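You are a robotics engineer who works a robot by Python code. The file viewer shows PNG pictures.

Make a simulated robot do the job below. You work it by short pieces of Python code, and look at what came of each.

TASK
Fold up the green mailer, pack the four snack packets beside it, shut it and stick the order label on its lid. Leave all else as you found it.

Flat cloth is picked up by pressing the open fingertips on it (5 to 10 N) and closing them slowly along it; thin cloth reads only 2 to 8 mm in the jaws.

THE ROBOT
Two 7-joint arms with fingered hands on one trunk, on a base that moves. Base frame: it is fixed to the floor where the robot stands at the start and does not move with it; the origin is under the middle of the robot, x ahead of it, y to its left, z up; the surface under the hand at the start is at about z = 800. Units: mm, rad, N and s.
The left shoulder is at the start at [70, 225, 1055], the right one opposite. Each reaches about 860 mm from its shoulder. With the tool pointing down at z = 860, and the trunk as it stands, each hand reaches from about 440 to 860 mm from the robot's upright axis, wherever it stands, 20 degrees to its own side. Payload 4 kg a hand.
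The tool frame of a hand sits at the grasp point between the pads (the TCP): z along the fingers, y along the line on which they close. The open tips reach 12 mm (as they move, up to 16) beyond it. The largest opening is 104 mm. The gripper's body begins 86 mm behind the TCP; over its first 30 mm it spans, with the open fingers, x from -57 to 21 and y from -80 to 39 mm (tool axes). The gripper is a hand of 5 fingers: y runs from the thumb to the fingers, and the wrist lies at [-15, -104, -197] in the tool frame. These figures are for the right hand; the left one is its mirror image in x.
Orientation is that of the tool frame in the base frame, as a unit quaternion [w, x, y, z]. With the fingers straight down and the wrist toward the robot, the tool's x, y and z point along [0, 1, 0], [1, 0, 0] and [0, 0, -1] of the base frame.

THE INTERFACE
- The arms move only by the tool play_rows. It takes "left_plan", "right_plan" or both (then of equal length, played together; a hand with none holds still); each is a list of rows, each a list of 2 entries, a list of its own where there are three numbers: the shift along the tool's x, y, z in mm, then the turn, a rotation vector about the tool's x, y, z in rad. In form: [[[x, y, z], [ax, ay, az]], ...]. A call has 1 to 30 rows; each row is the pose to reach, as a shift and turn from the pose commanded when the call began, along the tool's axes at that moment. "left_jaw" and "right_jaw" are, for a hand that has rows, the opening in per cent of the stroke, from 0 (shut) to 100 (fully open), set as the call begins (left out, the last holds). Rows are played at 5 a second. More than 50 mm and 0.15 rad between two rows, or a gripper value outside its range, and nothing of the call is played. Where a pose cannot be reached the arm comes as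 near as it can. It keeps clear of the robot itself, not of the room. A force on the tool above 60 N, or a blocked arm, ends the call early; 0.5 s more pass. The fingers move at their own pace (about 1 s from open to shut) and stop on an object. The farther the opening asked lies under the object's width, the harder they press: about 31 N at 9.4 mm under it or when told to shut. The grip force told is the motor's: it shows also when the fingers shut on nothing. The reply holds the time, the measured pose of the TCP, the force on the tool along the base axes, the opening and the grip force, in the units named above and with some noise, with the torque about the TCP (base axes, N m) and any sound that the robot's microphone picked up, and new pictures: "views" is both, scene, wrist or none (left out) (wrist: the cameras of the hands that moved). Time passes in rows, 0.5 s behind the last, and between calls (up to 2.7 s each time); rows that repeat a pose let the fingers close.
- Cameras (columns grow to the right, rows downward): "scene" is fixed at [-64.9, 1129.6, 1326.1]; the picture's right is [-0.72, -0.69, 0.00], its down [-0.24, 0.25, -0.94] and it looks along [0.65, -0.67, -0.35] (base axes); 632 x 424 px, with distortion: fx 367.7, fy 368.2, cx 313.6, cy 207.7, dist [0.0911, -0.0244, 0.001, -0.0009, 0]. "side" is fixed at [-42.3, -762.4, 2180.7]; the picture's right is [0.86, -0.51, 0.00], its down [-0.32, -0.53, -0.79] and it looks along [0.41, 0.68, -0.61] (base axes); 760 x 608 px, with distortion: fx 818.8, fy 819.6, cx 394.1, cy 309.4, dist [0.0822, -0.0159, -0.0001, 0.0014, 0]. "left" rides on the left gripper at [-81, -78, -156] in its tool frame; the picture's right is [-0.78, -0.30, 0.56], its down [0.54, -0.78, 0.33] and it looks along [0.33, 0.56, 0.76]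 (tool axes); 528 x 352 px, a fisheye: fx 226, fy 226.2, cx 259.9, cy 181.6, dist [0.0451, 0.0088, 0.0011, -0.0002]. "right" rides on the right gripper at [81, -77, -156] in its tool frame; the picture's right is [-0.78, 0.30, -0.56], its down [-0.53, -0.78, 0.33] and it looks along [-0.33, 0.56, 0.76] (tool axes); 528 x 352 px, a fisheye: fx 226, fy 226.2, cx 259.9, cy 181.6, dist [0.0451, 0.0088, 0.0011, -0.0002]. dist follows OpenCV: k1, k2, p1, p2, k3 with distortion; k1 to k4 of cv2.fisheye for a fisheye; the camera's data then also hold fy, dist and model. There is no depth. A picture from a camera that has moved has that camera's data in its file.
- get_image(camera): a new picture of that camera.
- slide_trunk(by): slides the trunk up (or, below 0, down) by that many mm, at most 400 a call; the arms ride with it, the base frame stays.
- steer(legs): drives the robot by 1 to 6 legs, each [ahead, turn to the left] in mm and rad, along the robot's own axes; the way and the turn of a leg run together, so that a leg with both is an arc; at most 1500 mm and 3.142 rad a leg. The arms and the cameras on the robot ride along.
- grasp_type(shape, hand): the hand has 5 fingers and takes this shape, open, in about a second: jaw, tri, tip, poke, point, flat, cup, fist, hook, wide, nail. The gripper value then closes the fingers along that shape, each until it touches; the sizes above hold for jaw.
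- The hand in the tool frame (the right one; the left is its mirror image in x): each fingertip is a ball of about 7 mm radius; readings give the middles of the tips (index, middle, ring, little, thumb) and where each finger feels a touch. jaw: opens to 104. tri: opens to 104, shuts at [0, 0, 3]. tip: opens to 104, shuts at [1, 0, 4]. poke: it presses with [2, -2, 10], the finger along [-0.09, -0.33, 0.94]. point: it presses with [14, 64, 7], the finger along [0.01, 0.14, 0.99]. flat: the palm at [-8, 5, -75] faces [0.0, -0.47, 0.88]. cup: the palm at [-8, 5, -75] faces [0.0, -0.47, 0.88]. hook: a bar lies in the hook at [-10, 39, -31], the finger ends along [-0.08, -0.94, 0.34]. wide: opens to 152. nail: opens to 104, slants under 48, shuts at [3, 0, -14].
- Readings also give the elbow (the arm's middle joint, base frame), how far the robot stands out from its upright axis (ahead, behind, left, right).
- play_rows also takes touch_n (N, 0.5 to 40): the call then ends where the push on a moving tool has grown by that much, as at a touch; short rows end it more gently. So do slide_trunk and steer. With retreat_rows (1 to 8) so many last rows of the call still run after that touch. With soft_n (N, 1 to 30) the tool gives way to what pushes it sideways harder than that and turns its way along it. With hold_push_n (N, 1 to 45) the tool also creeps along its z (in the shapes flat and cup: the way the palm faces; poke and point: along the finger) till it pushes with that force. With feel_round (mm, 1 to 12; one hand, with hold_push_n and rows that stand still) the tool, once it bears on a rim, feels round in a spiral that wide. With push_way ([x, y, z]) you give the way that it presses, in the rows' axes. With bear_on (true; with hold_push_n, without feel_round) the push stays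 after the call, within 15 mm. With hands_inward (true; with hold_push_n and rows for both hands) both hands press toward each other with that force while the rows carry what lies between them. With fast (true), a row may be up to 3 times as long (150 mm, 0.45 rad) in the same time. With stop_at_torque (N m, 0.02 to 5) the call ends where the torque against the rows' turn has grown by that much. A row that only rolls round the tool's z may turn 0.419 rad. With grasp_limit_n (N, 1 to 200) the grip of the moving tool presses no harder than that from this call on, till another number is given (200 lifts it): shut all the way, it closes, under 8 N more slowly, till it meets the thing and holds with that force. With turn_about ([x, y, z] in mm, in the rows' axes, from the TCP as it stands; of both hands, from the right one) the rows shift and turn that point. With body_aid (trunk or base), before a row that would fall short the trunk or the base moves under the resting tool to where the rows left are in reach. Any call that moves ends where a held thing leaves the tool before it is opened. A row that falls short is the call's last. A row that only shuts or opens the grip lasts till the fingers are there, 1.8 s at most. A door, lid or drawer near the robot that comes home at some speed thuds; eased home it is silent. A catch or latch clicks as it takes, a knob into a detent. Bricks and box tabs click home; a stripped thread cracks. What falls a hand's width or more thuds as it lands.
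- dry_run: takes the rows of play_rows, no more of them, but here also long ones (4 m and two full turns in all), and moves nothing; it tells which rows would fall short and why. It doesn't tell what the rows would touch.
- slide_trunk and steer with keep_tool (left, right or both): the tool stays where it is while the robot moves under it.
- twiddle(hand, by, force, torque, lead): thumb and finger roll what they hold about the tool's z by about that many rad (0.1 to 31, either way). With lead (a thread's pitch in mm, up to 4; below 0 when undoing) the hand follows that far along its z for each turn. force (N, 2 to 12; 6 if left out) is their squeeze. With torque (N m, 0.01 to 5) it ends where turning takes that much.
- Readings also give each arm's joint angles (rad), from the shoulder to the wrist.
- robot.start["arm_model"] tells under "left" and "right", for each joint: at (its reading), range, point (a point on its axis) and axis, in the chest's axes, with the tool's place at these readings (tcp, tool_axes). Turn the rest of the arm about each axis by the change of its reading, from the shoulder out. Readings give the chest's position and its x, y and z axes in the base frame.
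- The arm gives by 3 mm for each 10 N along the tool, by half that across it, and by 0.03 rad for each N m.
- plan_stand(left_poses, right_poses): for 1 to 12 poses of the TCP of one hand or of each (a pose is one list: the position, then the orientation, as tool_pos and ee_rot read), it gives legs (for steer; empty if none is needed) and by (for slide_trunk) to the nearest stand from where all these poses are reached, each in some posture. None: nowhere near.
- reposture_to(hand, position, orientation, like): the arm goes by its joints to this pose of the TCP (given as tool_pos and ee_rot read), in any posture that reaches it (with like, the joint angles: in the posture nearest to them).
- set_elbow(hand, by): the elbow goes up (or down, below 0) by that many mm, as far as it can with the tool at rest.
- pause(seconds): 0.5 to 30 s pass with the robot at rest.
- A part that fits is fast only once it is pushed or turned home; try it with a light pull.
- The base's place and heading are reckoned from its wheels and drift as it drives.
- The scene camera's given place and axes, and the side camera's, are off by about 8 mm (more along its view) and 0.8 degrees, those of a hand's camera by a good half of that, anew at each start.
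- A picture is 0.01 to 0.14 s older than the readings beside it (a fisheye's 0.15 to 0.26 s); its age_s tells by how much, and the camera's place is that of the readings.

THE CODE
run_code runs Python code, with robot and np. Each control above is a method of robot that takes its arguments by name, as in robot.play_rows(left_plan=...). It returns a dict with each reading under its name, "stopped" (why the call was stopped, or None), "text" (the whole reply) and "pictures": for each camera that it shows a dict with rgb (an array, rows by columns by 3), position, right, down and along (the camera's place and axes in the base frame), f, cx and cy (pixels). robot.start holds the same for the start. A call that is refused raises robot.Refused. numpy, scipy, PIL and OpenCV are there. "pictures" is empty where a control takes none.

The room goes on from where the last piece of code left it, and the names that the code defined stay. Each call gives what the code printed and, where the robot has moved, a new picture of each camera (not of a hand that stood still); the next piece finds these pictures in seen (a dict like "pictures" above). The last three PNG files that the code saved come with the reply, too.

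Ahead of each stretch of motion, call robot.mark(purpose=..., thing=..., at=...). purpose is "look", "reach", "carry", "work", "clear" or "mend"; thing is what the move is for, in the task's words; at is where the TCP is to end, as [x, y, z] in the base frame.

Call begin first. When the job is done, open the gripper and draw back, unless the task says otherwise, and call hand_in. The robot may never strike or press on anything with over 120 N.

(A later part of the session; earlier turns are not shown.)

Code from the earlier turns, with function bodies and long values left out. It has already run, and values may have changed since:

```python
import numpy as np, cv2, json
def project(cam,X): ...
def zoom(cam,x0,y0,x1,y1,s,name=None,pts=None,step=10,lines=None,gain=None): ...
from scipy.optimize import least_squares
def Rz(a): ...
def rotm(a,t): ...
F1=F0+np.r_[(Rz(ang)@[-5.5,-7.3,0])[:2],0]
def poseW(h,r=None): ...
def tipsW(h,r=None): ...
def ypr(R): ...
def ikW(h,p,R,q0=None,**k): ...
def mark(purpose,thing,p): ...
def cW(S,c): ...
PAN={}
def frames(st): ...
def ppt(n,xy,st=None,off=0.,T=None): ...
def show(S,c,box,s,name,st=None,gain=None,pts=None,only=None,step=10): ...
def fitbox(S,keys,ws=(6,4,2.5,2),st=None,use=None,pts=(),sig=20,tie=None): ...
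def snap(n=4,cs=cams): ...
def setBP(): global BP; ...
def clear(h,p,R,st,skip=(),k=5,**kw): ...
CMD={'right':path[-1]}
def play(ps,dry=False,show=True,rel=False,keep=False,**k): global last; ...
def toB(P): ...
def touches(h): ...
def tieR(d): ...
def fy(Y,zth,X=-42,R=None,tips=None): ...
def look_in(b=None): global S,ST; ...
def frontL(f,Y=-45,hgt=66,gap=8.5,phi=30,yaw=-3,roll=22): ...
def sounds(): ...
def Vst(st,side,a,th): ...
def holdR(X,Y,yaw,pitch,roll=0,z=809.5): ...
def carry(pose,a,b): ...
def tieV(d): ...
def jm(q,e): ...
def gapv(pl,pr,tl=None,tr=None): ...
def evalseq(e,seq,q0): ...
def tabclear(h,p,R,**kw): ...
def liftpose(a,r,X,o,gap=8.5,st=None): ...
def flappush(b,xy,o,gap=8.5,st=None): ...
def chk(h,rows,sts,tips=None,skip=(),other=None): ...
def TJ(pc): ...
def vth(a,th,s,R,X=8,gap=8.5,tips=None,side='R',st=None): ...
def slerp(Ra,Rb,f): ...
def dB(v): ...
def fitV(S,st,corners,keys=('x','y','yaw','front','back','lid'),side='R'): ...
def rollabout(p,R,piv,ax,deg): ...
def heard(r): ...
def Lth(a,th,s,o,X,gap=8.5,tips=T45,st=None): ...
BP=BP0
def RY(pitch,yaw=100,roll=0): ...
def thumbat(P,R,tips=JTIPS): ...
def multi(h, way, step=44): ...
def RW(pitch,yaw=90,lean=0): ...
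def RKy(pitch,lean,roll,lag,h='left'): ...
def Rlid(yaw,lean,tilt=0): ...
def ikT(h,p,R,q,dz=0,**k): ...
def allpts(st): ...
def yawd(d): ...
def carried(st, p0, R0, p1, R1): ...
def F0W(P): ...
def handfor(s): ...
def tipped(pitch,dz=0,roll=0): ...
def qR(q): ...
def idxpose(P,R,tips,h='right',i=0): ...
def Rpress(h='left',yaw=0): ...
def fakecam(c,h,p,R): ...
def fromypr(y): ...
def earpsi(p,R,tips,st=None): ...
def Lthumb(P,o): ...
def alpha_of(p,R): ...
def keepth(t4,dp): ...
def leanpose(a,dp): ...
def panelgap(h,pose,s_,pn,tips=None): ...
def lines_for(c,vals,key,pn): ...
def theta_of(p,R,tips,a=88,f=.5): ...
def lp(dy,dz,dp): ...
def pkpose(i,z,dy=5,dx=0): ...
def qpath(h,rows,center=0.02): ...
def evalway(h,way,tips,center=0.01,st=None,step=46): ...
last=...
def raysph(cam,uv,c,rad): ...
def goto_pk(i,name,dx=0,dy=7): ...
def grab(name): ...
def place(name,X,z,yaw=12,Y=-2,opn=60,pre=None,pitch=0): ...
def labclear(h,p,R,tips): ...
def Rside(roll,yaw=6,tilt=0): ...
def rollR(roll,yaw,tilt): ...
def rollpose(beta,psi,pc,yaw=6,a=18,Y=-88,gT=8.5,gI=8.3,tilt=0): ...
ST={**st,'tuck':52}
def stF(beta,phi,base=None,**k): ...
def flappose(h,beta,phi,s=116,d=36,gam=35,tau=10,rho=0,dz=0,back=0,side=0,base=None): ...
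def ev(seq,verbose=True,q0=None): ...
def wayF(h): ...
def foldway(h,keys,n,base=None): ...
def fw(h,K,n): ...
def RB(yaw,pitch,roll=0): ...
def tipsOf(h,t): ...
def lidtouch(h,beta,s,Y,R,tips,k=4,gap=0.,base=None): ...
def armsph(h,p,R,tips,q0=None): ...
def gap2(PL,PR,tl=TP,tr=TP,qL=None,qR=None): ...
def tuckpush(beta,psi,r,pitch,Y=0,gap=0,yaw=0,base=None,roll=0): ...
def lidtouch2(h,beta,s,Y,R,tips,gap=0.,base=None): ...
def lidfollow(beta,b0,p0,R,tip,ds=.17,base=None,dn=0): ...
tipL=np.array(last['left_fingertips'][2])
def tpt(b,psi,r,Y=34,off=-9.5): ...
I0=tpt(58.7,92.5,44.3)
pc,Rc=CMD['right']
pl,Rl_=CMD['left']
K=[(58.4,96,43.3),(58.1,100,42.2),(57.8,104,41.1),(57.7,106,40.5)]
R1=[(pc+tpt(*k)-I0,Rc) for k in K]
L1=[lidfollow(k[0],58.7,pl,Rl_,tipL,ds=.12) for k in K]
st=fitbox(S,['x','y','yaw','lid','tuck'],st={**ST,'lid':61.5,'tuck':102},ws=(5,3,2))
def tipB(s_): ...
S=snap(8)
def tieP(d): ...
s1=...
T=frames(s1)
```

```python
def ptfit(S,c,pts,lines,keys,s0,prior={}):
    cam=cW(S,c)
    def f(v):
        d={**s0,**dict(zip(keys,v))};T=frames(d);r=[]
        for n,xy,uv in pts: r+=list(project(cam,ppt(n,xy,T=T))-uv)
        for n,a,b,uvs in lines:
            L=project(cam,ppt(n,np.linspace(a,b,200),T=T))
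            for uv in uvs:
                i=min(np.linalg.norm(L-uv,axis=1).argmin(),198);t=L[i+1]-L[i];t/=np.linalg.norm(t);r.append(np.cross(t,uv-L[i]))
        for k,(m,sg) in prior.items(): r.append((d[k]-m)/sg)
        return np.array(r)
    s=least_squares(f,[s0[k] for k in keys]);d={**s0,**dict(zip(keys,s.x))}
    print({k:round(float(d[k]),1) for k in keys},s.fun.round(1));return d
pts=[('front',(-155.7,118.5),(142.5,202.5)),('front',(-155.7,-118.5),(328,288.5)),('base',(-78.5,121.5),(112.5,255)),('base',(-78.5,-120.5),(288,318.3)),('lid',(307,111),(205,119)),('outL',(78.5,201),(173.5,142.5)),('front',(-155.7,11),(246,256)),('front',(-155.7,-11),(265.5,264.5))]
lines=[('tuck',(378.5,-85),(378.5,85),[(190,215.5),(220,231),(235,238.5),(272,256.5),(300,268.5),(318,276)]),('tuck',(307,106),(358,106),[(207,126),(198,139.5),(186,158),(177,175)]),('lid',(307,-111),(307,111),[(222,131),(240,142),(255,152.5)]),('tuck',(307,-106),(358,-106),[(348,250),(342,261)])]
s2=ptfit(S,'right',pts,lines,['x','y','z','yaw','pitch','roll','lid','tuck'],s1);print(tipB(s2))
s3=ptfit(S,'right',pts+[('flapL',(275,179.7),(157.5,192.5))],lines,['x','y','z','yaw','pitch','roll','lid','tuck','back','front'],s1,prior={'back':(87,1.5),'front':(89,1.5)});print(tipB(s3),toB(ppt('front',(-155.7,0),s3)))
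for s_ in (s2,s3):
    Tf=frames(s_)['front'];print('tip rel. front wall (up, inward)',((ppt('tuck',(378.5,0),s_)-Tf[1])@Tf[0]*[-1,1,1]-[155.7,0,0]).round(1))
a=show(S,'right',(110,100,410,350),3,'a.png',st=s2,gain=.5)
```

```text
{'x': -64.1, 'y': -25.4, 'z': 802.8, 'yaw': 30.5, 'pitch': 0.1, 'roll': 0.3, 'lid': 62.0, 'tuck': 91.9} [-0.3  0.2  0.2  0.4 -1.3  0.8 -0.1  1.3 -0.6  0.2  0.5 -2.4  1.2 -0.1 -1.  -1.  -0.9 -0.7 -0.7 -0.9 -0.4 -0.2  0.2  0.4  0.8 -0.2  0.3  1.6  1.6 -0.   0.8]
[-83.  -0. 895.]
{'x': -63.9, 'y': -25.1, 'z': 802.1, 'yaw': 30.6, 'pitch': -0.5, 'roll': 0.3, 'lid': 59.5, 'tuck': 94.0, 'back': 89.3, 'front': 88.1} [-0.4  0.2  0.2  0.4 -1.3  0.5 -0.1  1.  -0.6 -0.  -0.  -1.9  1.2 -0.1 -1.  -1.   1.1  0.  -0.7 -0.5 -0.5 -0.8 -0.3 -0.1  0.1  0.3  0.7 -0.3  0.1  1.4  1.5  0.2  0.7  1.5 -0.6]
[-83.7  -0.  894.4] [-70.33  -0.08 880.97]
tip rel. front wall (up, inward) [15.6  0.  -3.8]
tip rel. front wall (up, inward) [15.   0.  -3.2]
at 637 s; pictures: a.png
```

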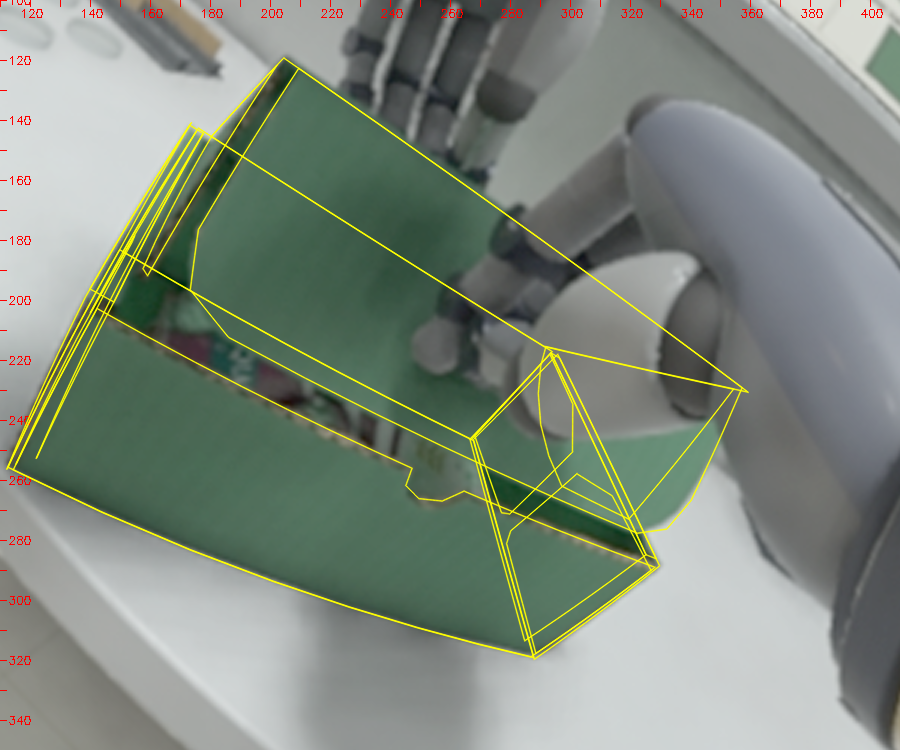

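```python
pR,RR2=poseW('right');tR=np.array(last['right_fingertips']);dip=np.array([-16.8,20.3,-4.2])
for s_ in (s2,s3):
    T=frames(s_)['tuck'];print((((pR+np.vstack([tR,dip])@RR2.T)-T[1])@T[0]-[307,0,0]).round(1).tolist())
ST.update(x=-66.0,y=-27.5,yaw=30.0,lid=62.0,tuck=93);setBP()
pc,Rc=CMD['right'];print(toB(pc),toB(pR))
def rotabout(P,pt,ax,deg,shift=(0,0,0)):
    p,R=P;c=p+R@pt;Q=rotm(ax,np.radians(deg));return c+Q@(p-c)+np.array(shift),Q@R
axY=dB([0,-1,0])
for deg in (8,16,24):
    P=rotabout((pR,RR2),dip,axY,deg);T=frames(s2)['tuck']
    print(deg,ypr(P[1]).round(1),(((P[0]+np.vstack([tR,dip])@P[1].T)-T[1])@T[0]-[307,0,0]).round(1).tolist(),ikW('right',*P)[0].round(2),toB(P[0]+P[1]@[-15,-104,-197]).round(0))
```

```text
[[46.8, 34.9, -7.7], [43.6, 16.6, -7.3], [42.8, 3.2, -10.8], [37.5, -13.8, -21.6], [38.3, 27.9, -9.3], [25.9, 11.7, -7.1]]
[[46.4, 34.8, -7.7], [43.2, 16.5, -7.2], [42.3, 3.1, -10.7], [36.8, -14.0, -21.4], [37.9, 27.8, -9.1], [25.5, 11.6, -6.6]]
[-72.84  29.17 924.32] [-76.67  29.04 924.1 ]
8 [25.1 45.5  1. ] [[46.7, 34.9, -4.8], [43.4, 16.6, -4.8], [43.1, 3.2, -8.4], [39.4, -13.9, -19.9], [38.5, 27.9, -7.5], [25.9, 11.7, -7.1]] [ 0.39  0.24 -1.19  1.91 -0.87 -1.25  1.27] [-288.   29.  986.]
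16 [24.2 53.5  2.1] [[46.2, 34.9, -1.9], [42.9, 16.6, -2.4], [43.1, 3.2, -6.0], [41.0, -13.9, -17.9], [38.5, 27.9, -5.8], [25.9, 11.7, -7.1]] [ 0.37  0.25 -1.22  1.85 -1.08 -1.19  1.43] [-293.   29.  955.]
24 [22.8 61.4  3.8] [[45.3, 34.8, 0.9], [42.1, 16.5, -0.1], [42.8, 3.1, -3.6], [42.3, -13.9, -15.7], [38.2, 27.9, -4.0], [25.9, 11.7, -7.1]] [ 0.36  0.25 -1.25  1.76 -1.29 -1.17  1.6 ] [-292.   29.  923.]
at 637 s; pictures: none, as the robot has not moved
```

```python
ax=-Rc[:,0]
R1=[rotabout((pc,Rc),dip,ax,d,dB([f*2,0,0])) for d,f in((4,0),(10,0),(16,.2),(21,.6),(25,.9),(26,1))]
print(ypr(R1[-1][1]))
play({'right':R1},keep=True)
print(touches('right'),last['right_fingertips'],np.array(last['left_contact_force'])@Rz(F1[2]),touches('left'))
S=snap(6)
st=fitbox(S,['x','y','yaw','lid','tuck'],st={**ST,'tuck':100},ws=(5,3,2),use=['side','scene','left']);print(tipB(st))
zoom(S['right'],90,60,400,350,3,'a.png',gain=0.5,step=10)
zoom(S['scene'],345,225,400,300,13,'b.png',gain=0.6,step=5)
c=show(S,'side',(210,365,380,490),5,'c.png',st=st,gain=.7)
```

```text
[25.8 64.   0. ]
t 638.8 stopped: None {'left_touch': [None, None, [32.0, 2.3, 8.2], None, None]}
  right jaw p [-137.1  -35.6  920.4] ypr [25.7 63.7 -0. ] F [-3.2 -2.8 -1.1] w 0.0 g 23.9 q [ 0.64  0.29 -1.58  1.72 -1.13 -1.44  1.71]
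    tips [[-137.8, -29.8, 918.8], [-135.4, -36.2, 927.6]]
{} [[5.5, -0.6, 2.3], [-12.6, 3.7, 2.4], [-26.2, 3.9, -0.4], [-43.8, 5.6, -11.5], [-1.3, 7.0, -2.1]] [2.24 1.91 4.  ] {2: [15.6, 51.0, 920.0]}
{'x': -63.1, 'y': -26.8, 'yaw': 30.8, 'lid': 63.8, 'tuck': 97.3} med res 0.47
  edges {'base': 79, 'front': 61, 'back': 70, 'lid': 92, 'tuck': 32, 'flapL': 21, 'earFL': 14, 'outL': 52, 'topL': 9, 'earBR': 20, 'outR': 35, 'earBL': 9, 'flapR': 15, 'topR': 6, 'inR': 1, 'earFR': 4}
[-77.1   0.  887.1]
at 639 s; pictures: scene, right, side, a.png, b.png, c.png
```

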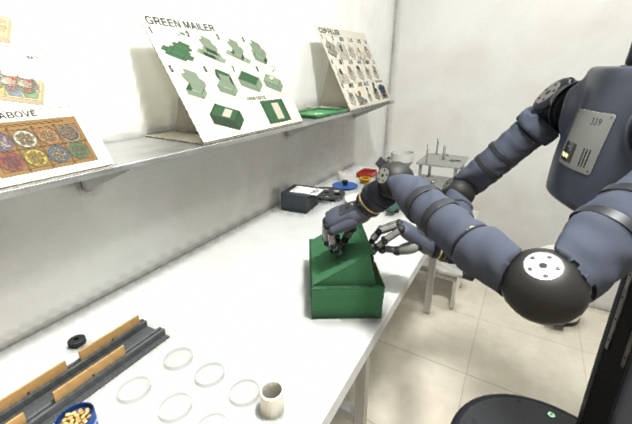

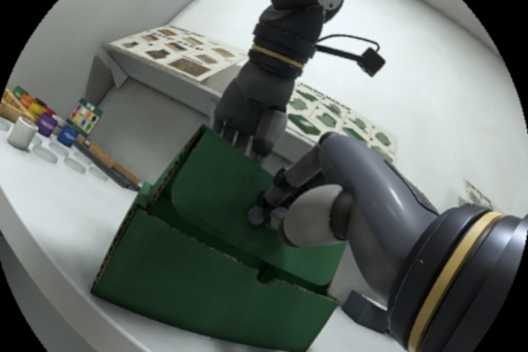

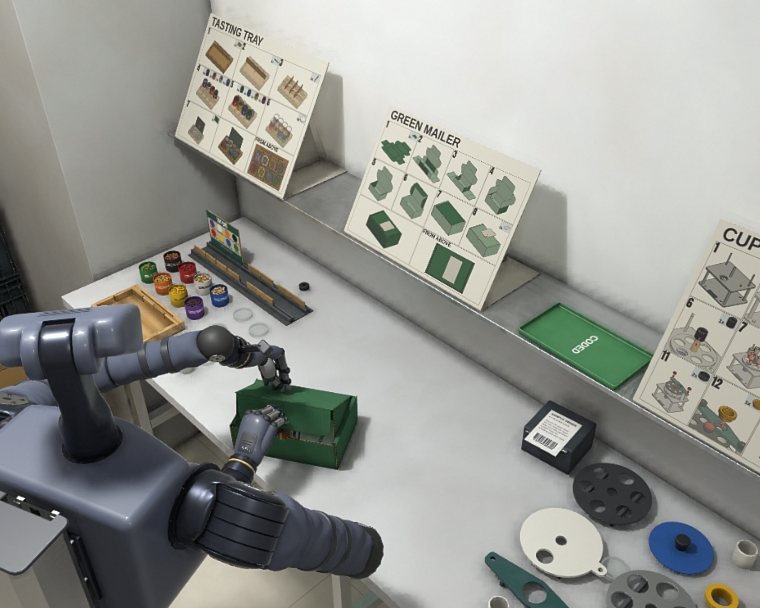

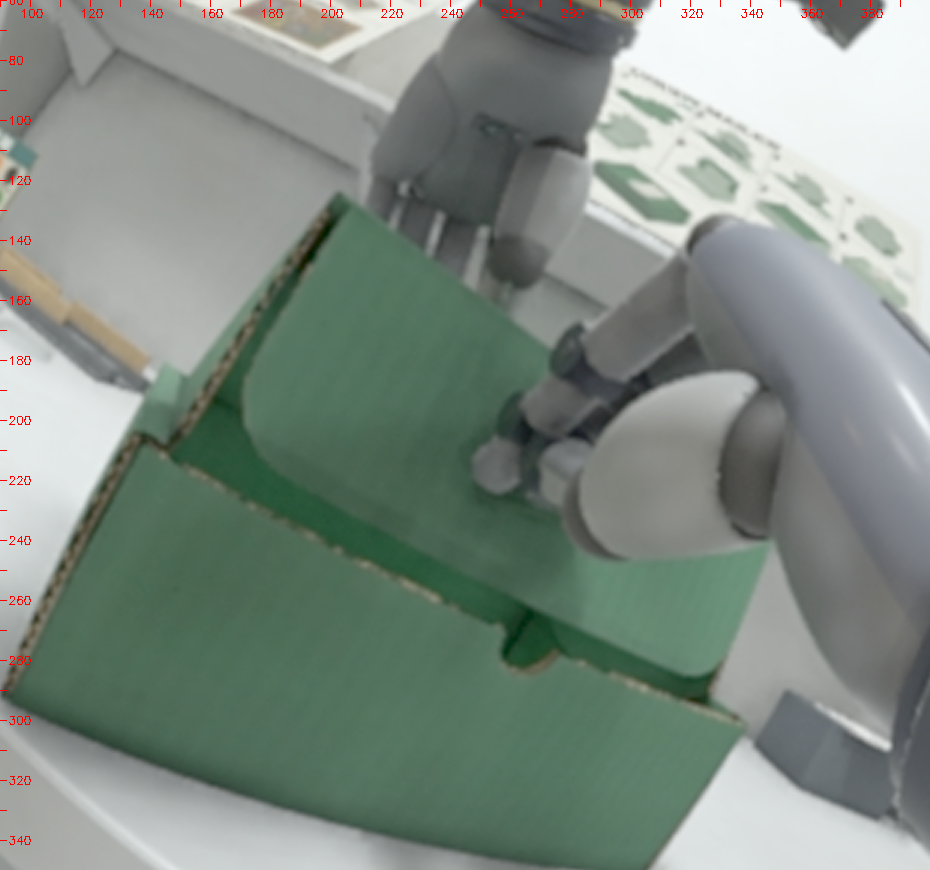

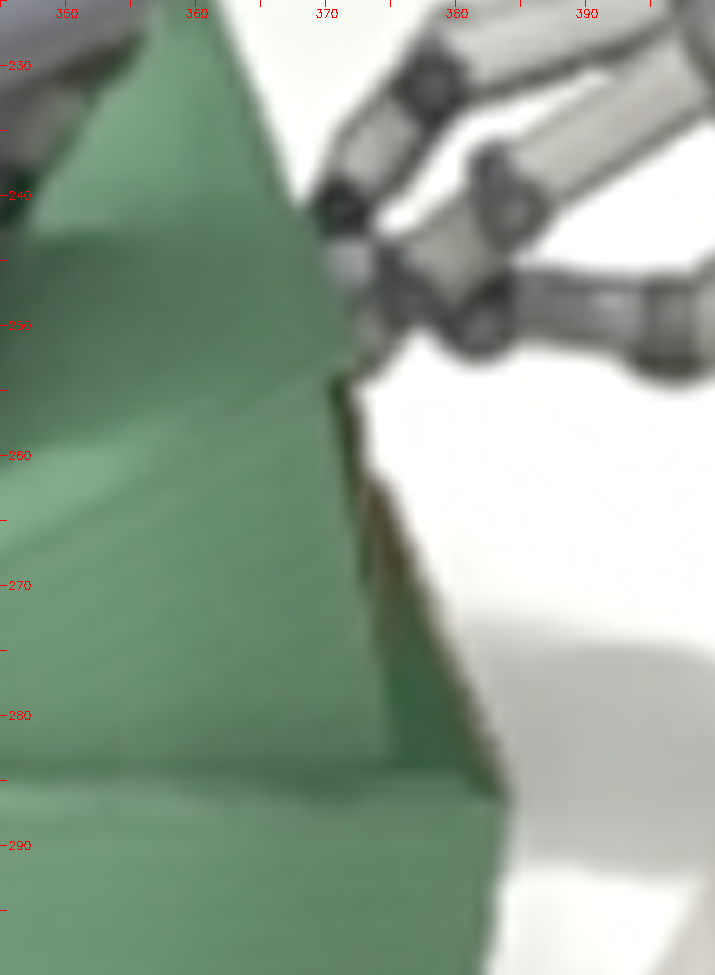

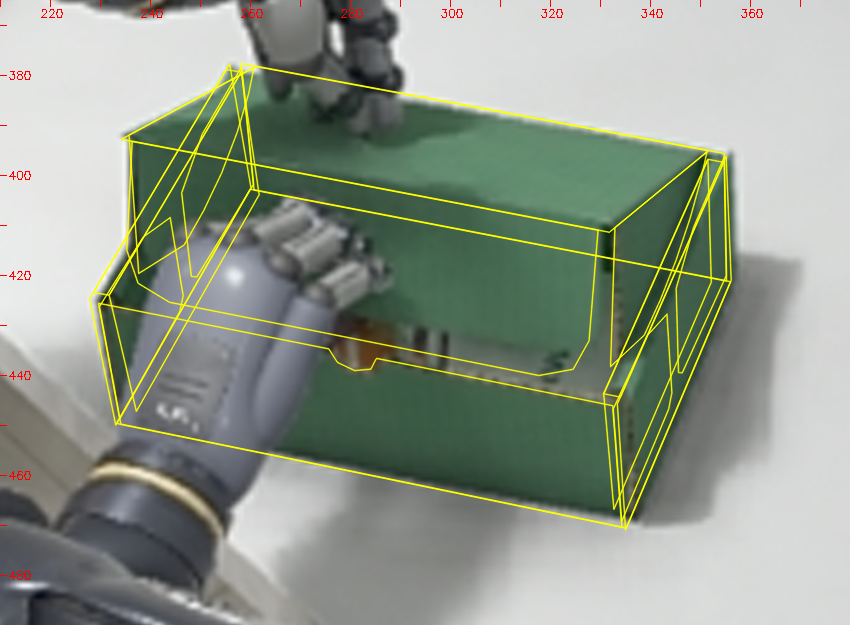

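```python
pts=[('front',(-155.7,118.5),(139,207)),('front',(-155.7,-118.5),(338,301.5)),('base',(-78.5,121.5),(91.5,291.5)),('lid',(307,111),(202.5,124)),('outL',(78.5,201),(144,181)),('front',(-155.7,11),(257,268)),('front',(-155.7,-11),(276,277.5))]
lines=[('tuck',(378.5,-85),(378.5,85),[(190,221.5),(220,239),(250,256),(280,271),(305,282)]),('tuck',(307,106),(358,106),[(204,132),(190,156),(178,177)]),('lid',(307,-111),(307,111),[(225,141),(245,156),(270,175)]),('tuck',(307,-106),(358,-106),[(342,250),(335,267)]),('base',(-78.5,121),(-78.5,-121),[(150,317),(220,338),(280,348)])]
s2=ptfit(S,'right',pts,lines,['x','y','z','yaw','pitch','roll','lid','tuck'],{**st,'tuck':104,'lid':61})
Tf=frames(s2)['front'];print('tip rel. front wall (up, inward)',((ppt('tuck',(378.5,0),s2)-Tf[1])@Tf[0]*[-1,1,1]-[155.7,0,0]).round(1))
s4=fitbox(S,['x','y','yaw','lid','tuck'],st={**st,'tuck':s2['tuck'],'lid':s2['lid']},ws=(2.5,2),use=['side','scene'],pts=[('scene','tuck',(378.5,85),(374.6,274.5))]);print(tipB(s4))
a=show(S,'right',(80,100,400,350),3,'a.png',st=s2,gain=.5)
b=show(S,'scene',(295,200,410,330),7,'b.png',st=s4,gain=.7)
c=show(S,'side',(210,365,380,490),5,'c.png',st=s4,gain=.7)
```

```text
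{'x': -62.3, 'y': -25.2, 'z': 803.9, 'yaw': 32.0, 'pitch': 0.6, 'roll': 0.4, 'lid': 63.0, 'tuck': 108.5} [ 1.6 -0.7 -0.5 -0.1 -1.5  0.9 -0.2  1.6  2.1 -3.6  1.2  0.6  0.  -0.9  0.4 -0.4 -1.7 -2.  -1.6  0.9 -0.6 -1.6  1.4  1.6  1.7 -0.4  0.2 -0.8 -0.8 -1.9]
tip rel. front wall (up, inward) [ 5.3  0.  15.3]
{'x': -62.2, 'y': -28.1, 'yaw': 31.0, 'lid': 63.1, 'tuck': 97.6} med res 0.52
  edges {'base': 82, 'front': 50, 'back': 66, 'lid': 76, 'tuck': 22, 'flapL': 21, 'earFL': 13, 'outL': 49, 'topL': 7, 'flapR': 5, 'earBR': 20, 'outR': 32, 'earBL': 9, 'topR': 1, 'inR': 1}
[-76.7   0.  888.9]
at 639 s; pictures: a.png, b.png, c.png
```

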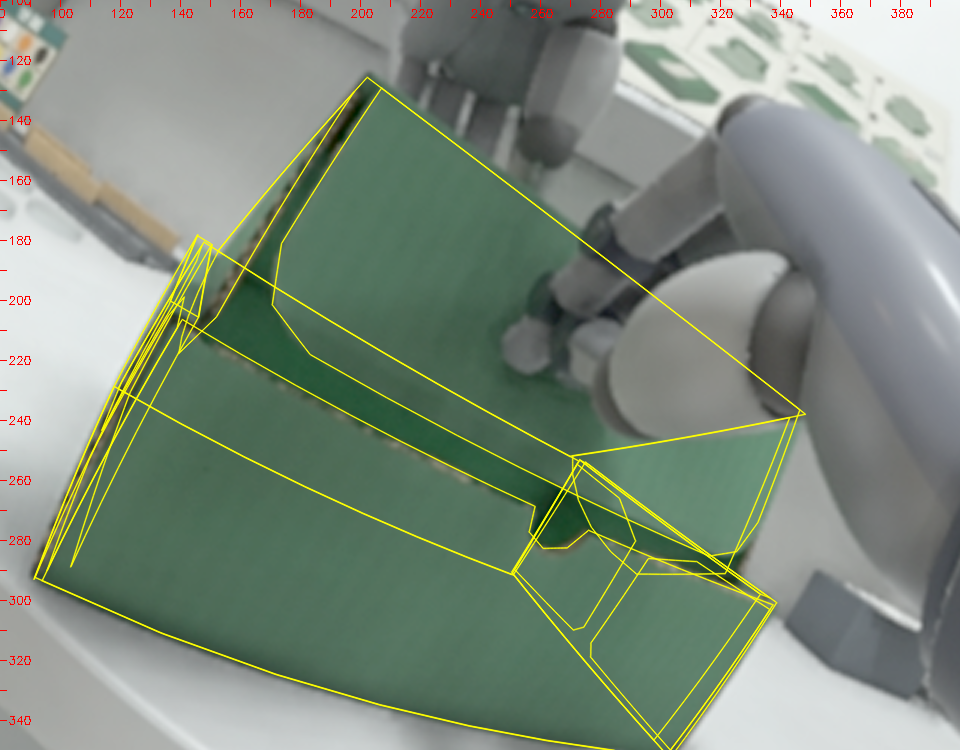

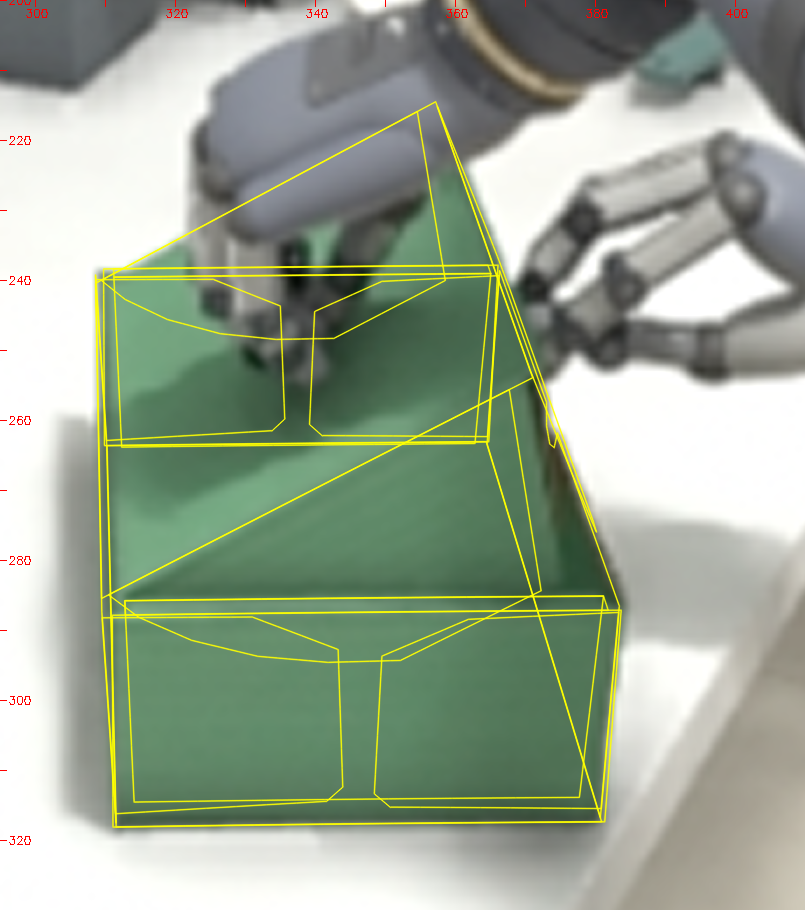

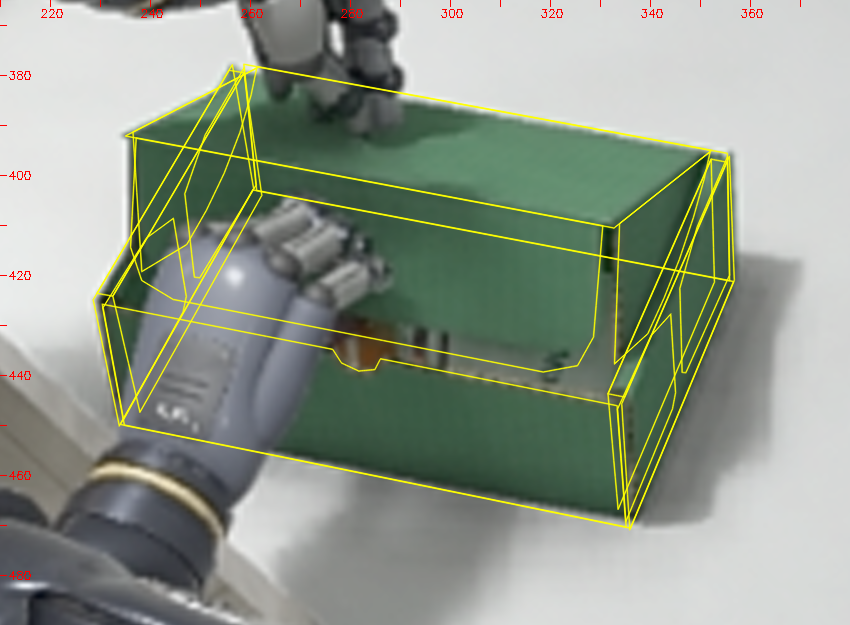

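```python
ST.update(x=-62.3,y=-26.8,yaw=31.3,lid=63.0,tuck=108.5);setBP()
pc,Rc=CMD['right'];pl,Rl_=CMD['left']
I0=tpt(60,108.5,47)
K=[(61,108,46.8),(63,106.5,46),(65.3,104.3,45),(67.3,102,44),(68,101,43.7)]
R1=[(pc+tpt(*k)-I0,Rc) for k in K];print([(Rz(-BP[2])@(r[0]-pc)).round(1) for r in R1])
pe=R1[-1][0]
R1+=[(pe+dB([-5,0,1]),Rc),(pe+dB([-16,-2,5]),Rc),(pe+dB([-28,-6,12]),Rc)]
bs=[k[0] for k in K]+[69.5,71.5,73]
L1=[lidfollow(b,60,pl,Rl_,tipL,ds=.13) for b in bs];print([(Rz(-BP[2])@(r[0]-pl)).round(1) for r in L1])
pm,Rm=poseW('right')
for r in R1: print(clear('right',pm+r[0]-pc,Rm,ST,k=8).split(' '))
mark('work','green mailer: lid',L1[-1][0])
```

```text
[array([-0.9, -0. , -2.3]), array([-2.8,  0. , -6.3]), array([ -5.2,  -0. , -10.8]), array([ -7.4,  -0. , -14.6]), array([ -8.2,   0. , -15.9])]
[array([-0.7, -0. , -1.3]), array([-2. , -0. , -3.8]), array([-3.4, -0. , -6.8]), array([-4.6, -0. , -9.4]), array([ -4.9,  -0. , -10.4]), array([ -5.7,   0. , -12.4]), array([ -6.6,  -0. , -15.1]), array([ -7.3,  -0. , -17.1])]
['tip0/tuck', '2', 'tip1/tuck', '2', 'thtip/tuck', '5', 'tip2/tuck', '6', 'f0/tuck', '14', 'f2/tuck', '16', 'f1/tuck', '17', 'tip3/tuck', '18']
['tip0/tuck', '3', 'tip1/tuck', '3', 'thtip/tuck', '6', 'tip2/tuck', '7', 'f0/tuck', '15', 'f2/tuck', '17', 'f1/tuck', '18', 'tip3/tuck', '19']
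['tip0/tuck', '4', 'tip1/tuck', '5', 'thtip/tuck', '7', 'tip2/tuck', '9', 'f0/tuck', '17', 'f2/tuck', '19', 'f1/tuck', '19', 'tip3/tuck', '21']
['tip0/tuck', '6', 'tip1/tuck', '6', 'thtip/tuck', '9', 'tip2/tuck', '10', 'tip0/front', '18', 'f0/tuck', '18', 'f2/tuck', '20', 'f1/tuck', '21']
['tip0/tuck', '6', 'tip1/tuck', '7', 'thtip/tuck', '9', 'tip2/tuck', '11', 'tip0/front', '16', 'f0/tuck', '19', 'tip1/front', '20', 'f2/tuck', '21']
['tip0/tuck', '11', 'tip1/tuck', '12', 'thtip/tuck', '14', 'tip2/tuck', '16', 'tip0/front', '17', 'tip1/front', '20', 'tip2/front', '23', 'f0/tuck', '24']
['tip0/tuck', '23', 'tip0/front', '23', 'tip1/tuck', '23', 'thtip/tuck', '26', 'tip1/front', '26', 'tip2/tuck', '27', 'tip2/front', '30', 'thtip/front', '32']
['tip0/front', '35', 'tip0/tuck', '36', 'tip1/tuck', '36', 'tip1/front', '38', 'thtip/tuck', '39', 'tip2/tuck', '40', 'tip2/front', '42', 'thtip/front', '43']
at 639 s; pictures: none, as the robot has not moved
```

```python
play({'left':L1,'right':R1},keep=True)
print(touches('left'))
S=snap(5)
st=fitbox(S,['x','y','yaw','lid','tuck'],st={**ST,'lid':75,'tuck':96},ws=(5,3,2),use=['side','scene','left']);print(tipB(st))
zoom(S['right'],90,60,400,350,3,'a.png',gain=0.5,step=10)
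b=show(S,'scene',(295,200,410,330),7,'b.png',st=st,gain=.7)
c=show(S,'side',(210,365,380,490),5,'c.png',st=st,gain=.7)
```

```text
t 640.9 stopped: None {'left_touch': [None, None, [31.1, -0.9, 6.0], None, None]}
  left jaw p [-75.1  -5.9 921. ] ypr [ 22.2  -0.2 -18.8] F [1.8 0.3 5.7] w 0.1 g 18.3 q [ 0.92  0.53 -1.09  1.76  0.6  -1.2   1.21]
    tips [[-67.1, -10.9, 919.3], [-75.3, -4.4, 919.3]]
  right jaw p [-163.   -59.6  917.7] ypr [25.5 63.6  0.1] F [-0.1  0.1 -0.4] w 0.0 g 23.7 q [ 0.6   0.33 -1.62  1.81 -1.18 -1.5   1.69]
    tips [[-163.7, -55.8, 916.6], [-159.4, -61.6, 926.1]]
{2: [3.3, 51.8, 905.3]}
{'x': -65.5, 'y': -28.0, 'yaw': 31.5, 'lid': 75.1, 'tuck': 81.4} med res 0.41
  edges {'base': 78, 'front': 36, 'back': 71, 'lid': 99, 'tuck': 31, 'flapL': 19, 'earFL': 14, 'outL': 59, 'topL': 16, 'earBR': 21, 'outR': 37, 'earBL': 9, 'flapR': 17, 'topR': 9, 'inR': 2}
[-94.4   0.  862. ]
at 641 s; pictures: scene, right, left, side, a.png, b.png, c.png
```

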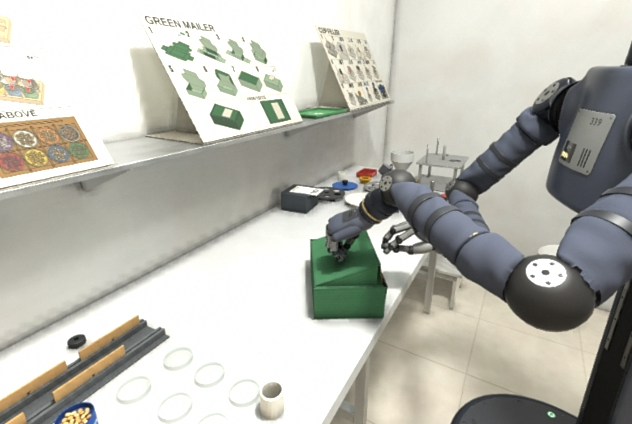

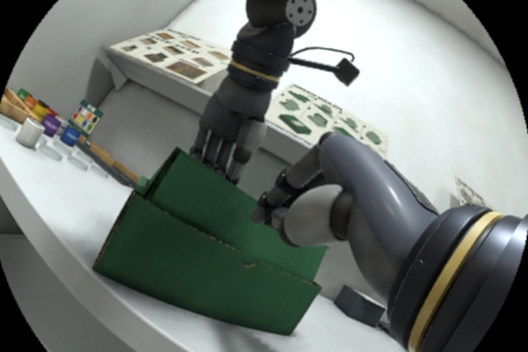

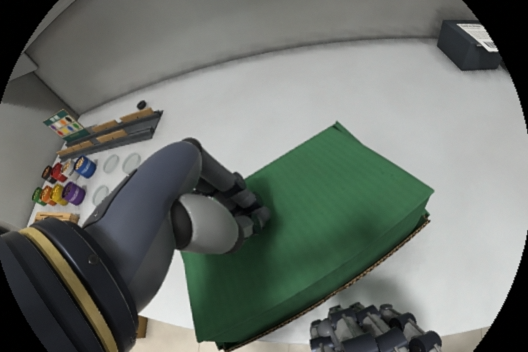

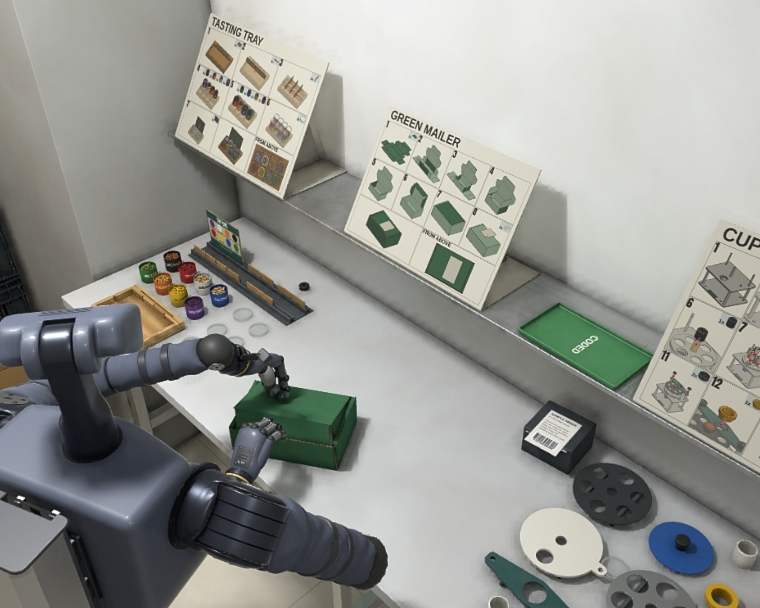

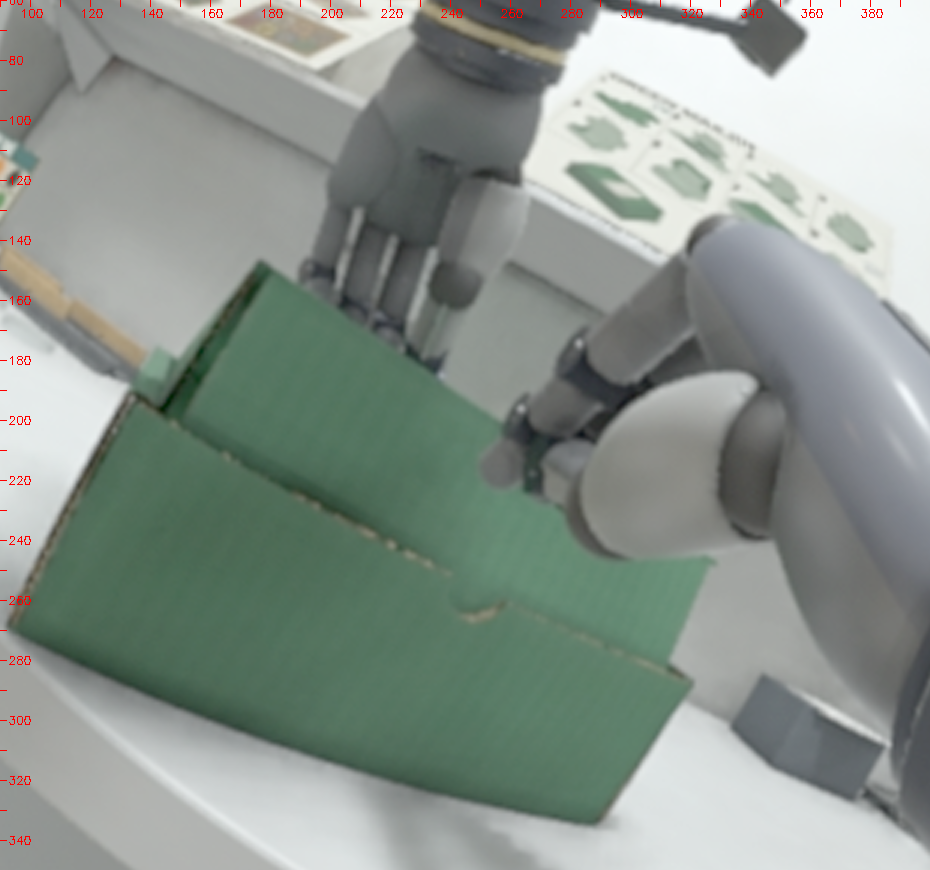

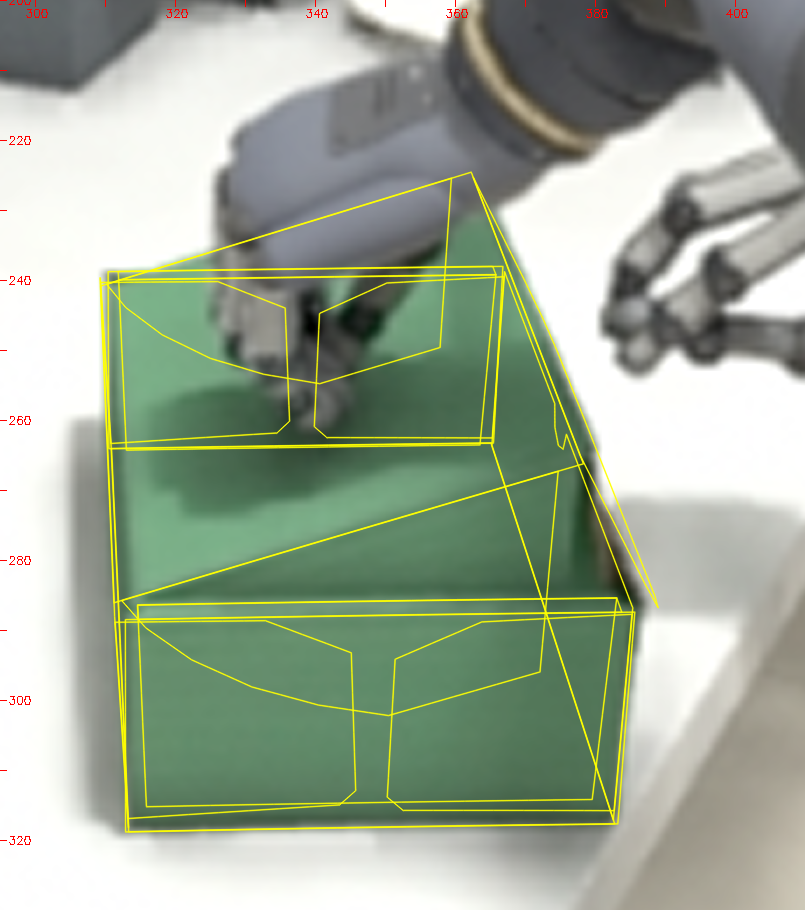

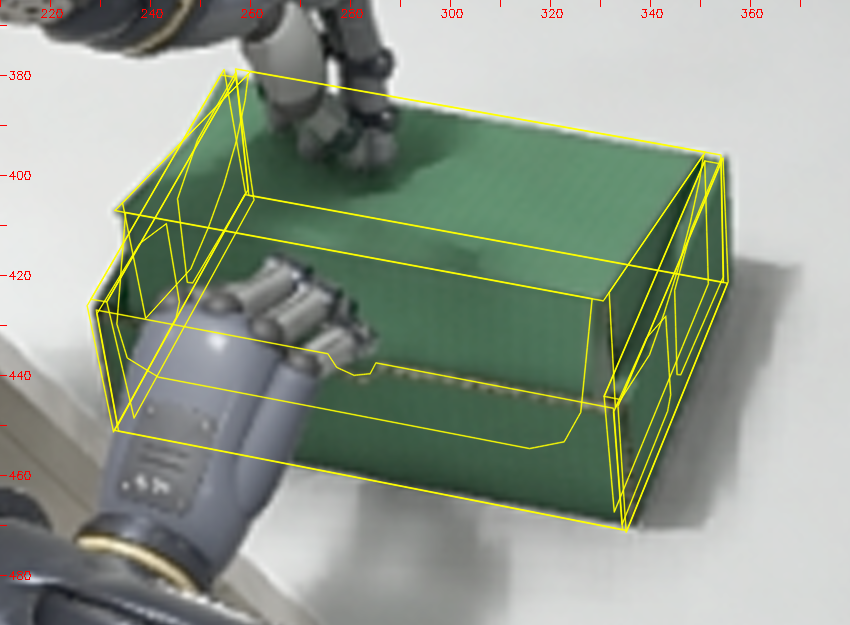

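```python
ST.update(x=-65.3,y=-27.8,yaw=31.5,lid=75.0,tuck=96);setBP()
pl,Rl_=CMD['left']
L1=[lidfollow(b,72,pl,Rl_,tipL,ds=.13) for b in (75,79,83,86.5,89.5,91.5,92.5)];print([(Rz(-BP[2])@(r[0]-pl)).round(1) for r in L1])
mark('work','green mailer: lid',L1[-1][0])
play({'left':L1},keep=True,touch_n=11)
print(touches('left'),[ (k,last[k]) for k in last if 'sound' in k or 'heard' in k])
S=snap(5)
st=fitbox(S,['x','y','yaw','lid'],st={**ST,'lid':92,'tuck':91},ws=(5,3,2),use=['side','scene','left']);print(tipB(st))
zoom(S['right'],90,60,400,350,3,'a.png',gain=0.5,step=10)
zoom(S['scene'],295,200,410,330,7,'b.png',gain=.7)
c=show(S,'side',(210,365,380,490),5,'c.png',st=st,gain=.7)
```

```text
[array([-1.1, -0. , -3.9]), array([-2.2, -0. , -9.2]), array([ -3. ,  -0. , -14.5]), array([ -3.4,  -0. , -19.2]), array([ -3.4,  -0. , -23.2]), array([ -3.4,  -0. , -25.8]), array([ -3.3,  -0. , -27.1])]
t 643.0 stopped: None {'left_touch': [None, None, [30.8, -3.2, 6.0], None, None]}
  left jaw p [-79.3  -8.8 894. ] ypr [ 21.9  -0.3 -19.1] F [ 1.9 -1.1  7.8] w 0.1 g 23.7 q [ 0.87  0.53 -1.1   1.74  0.56 -1.15  1.22]
    tips [[-74.7, -14.7, 891.8], [-76.7, -4.2, 893.4]]
{2: [-0.7, 50.8, 878.3]} []
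{'x': -64.8, 'y': -29.4, 'yaw': 31.7, 'lid': 86.3} med res 0.49
  edges {'base': 101, 'front': 72, 'back': 71, 'lid': 51, 'earFL': 12, 'outL': 57, 'topL': 15, 'earFR': 4, 'earBR': 24, 'outR': 60, 'topR': 24, 'earBL': 9, 'flapR': 3, 'inR': 5}
[-75.9  -0.  825.9]
at 649 s; pictures: scene, left, side, a.png, b.png, c.png
```

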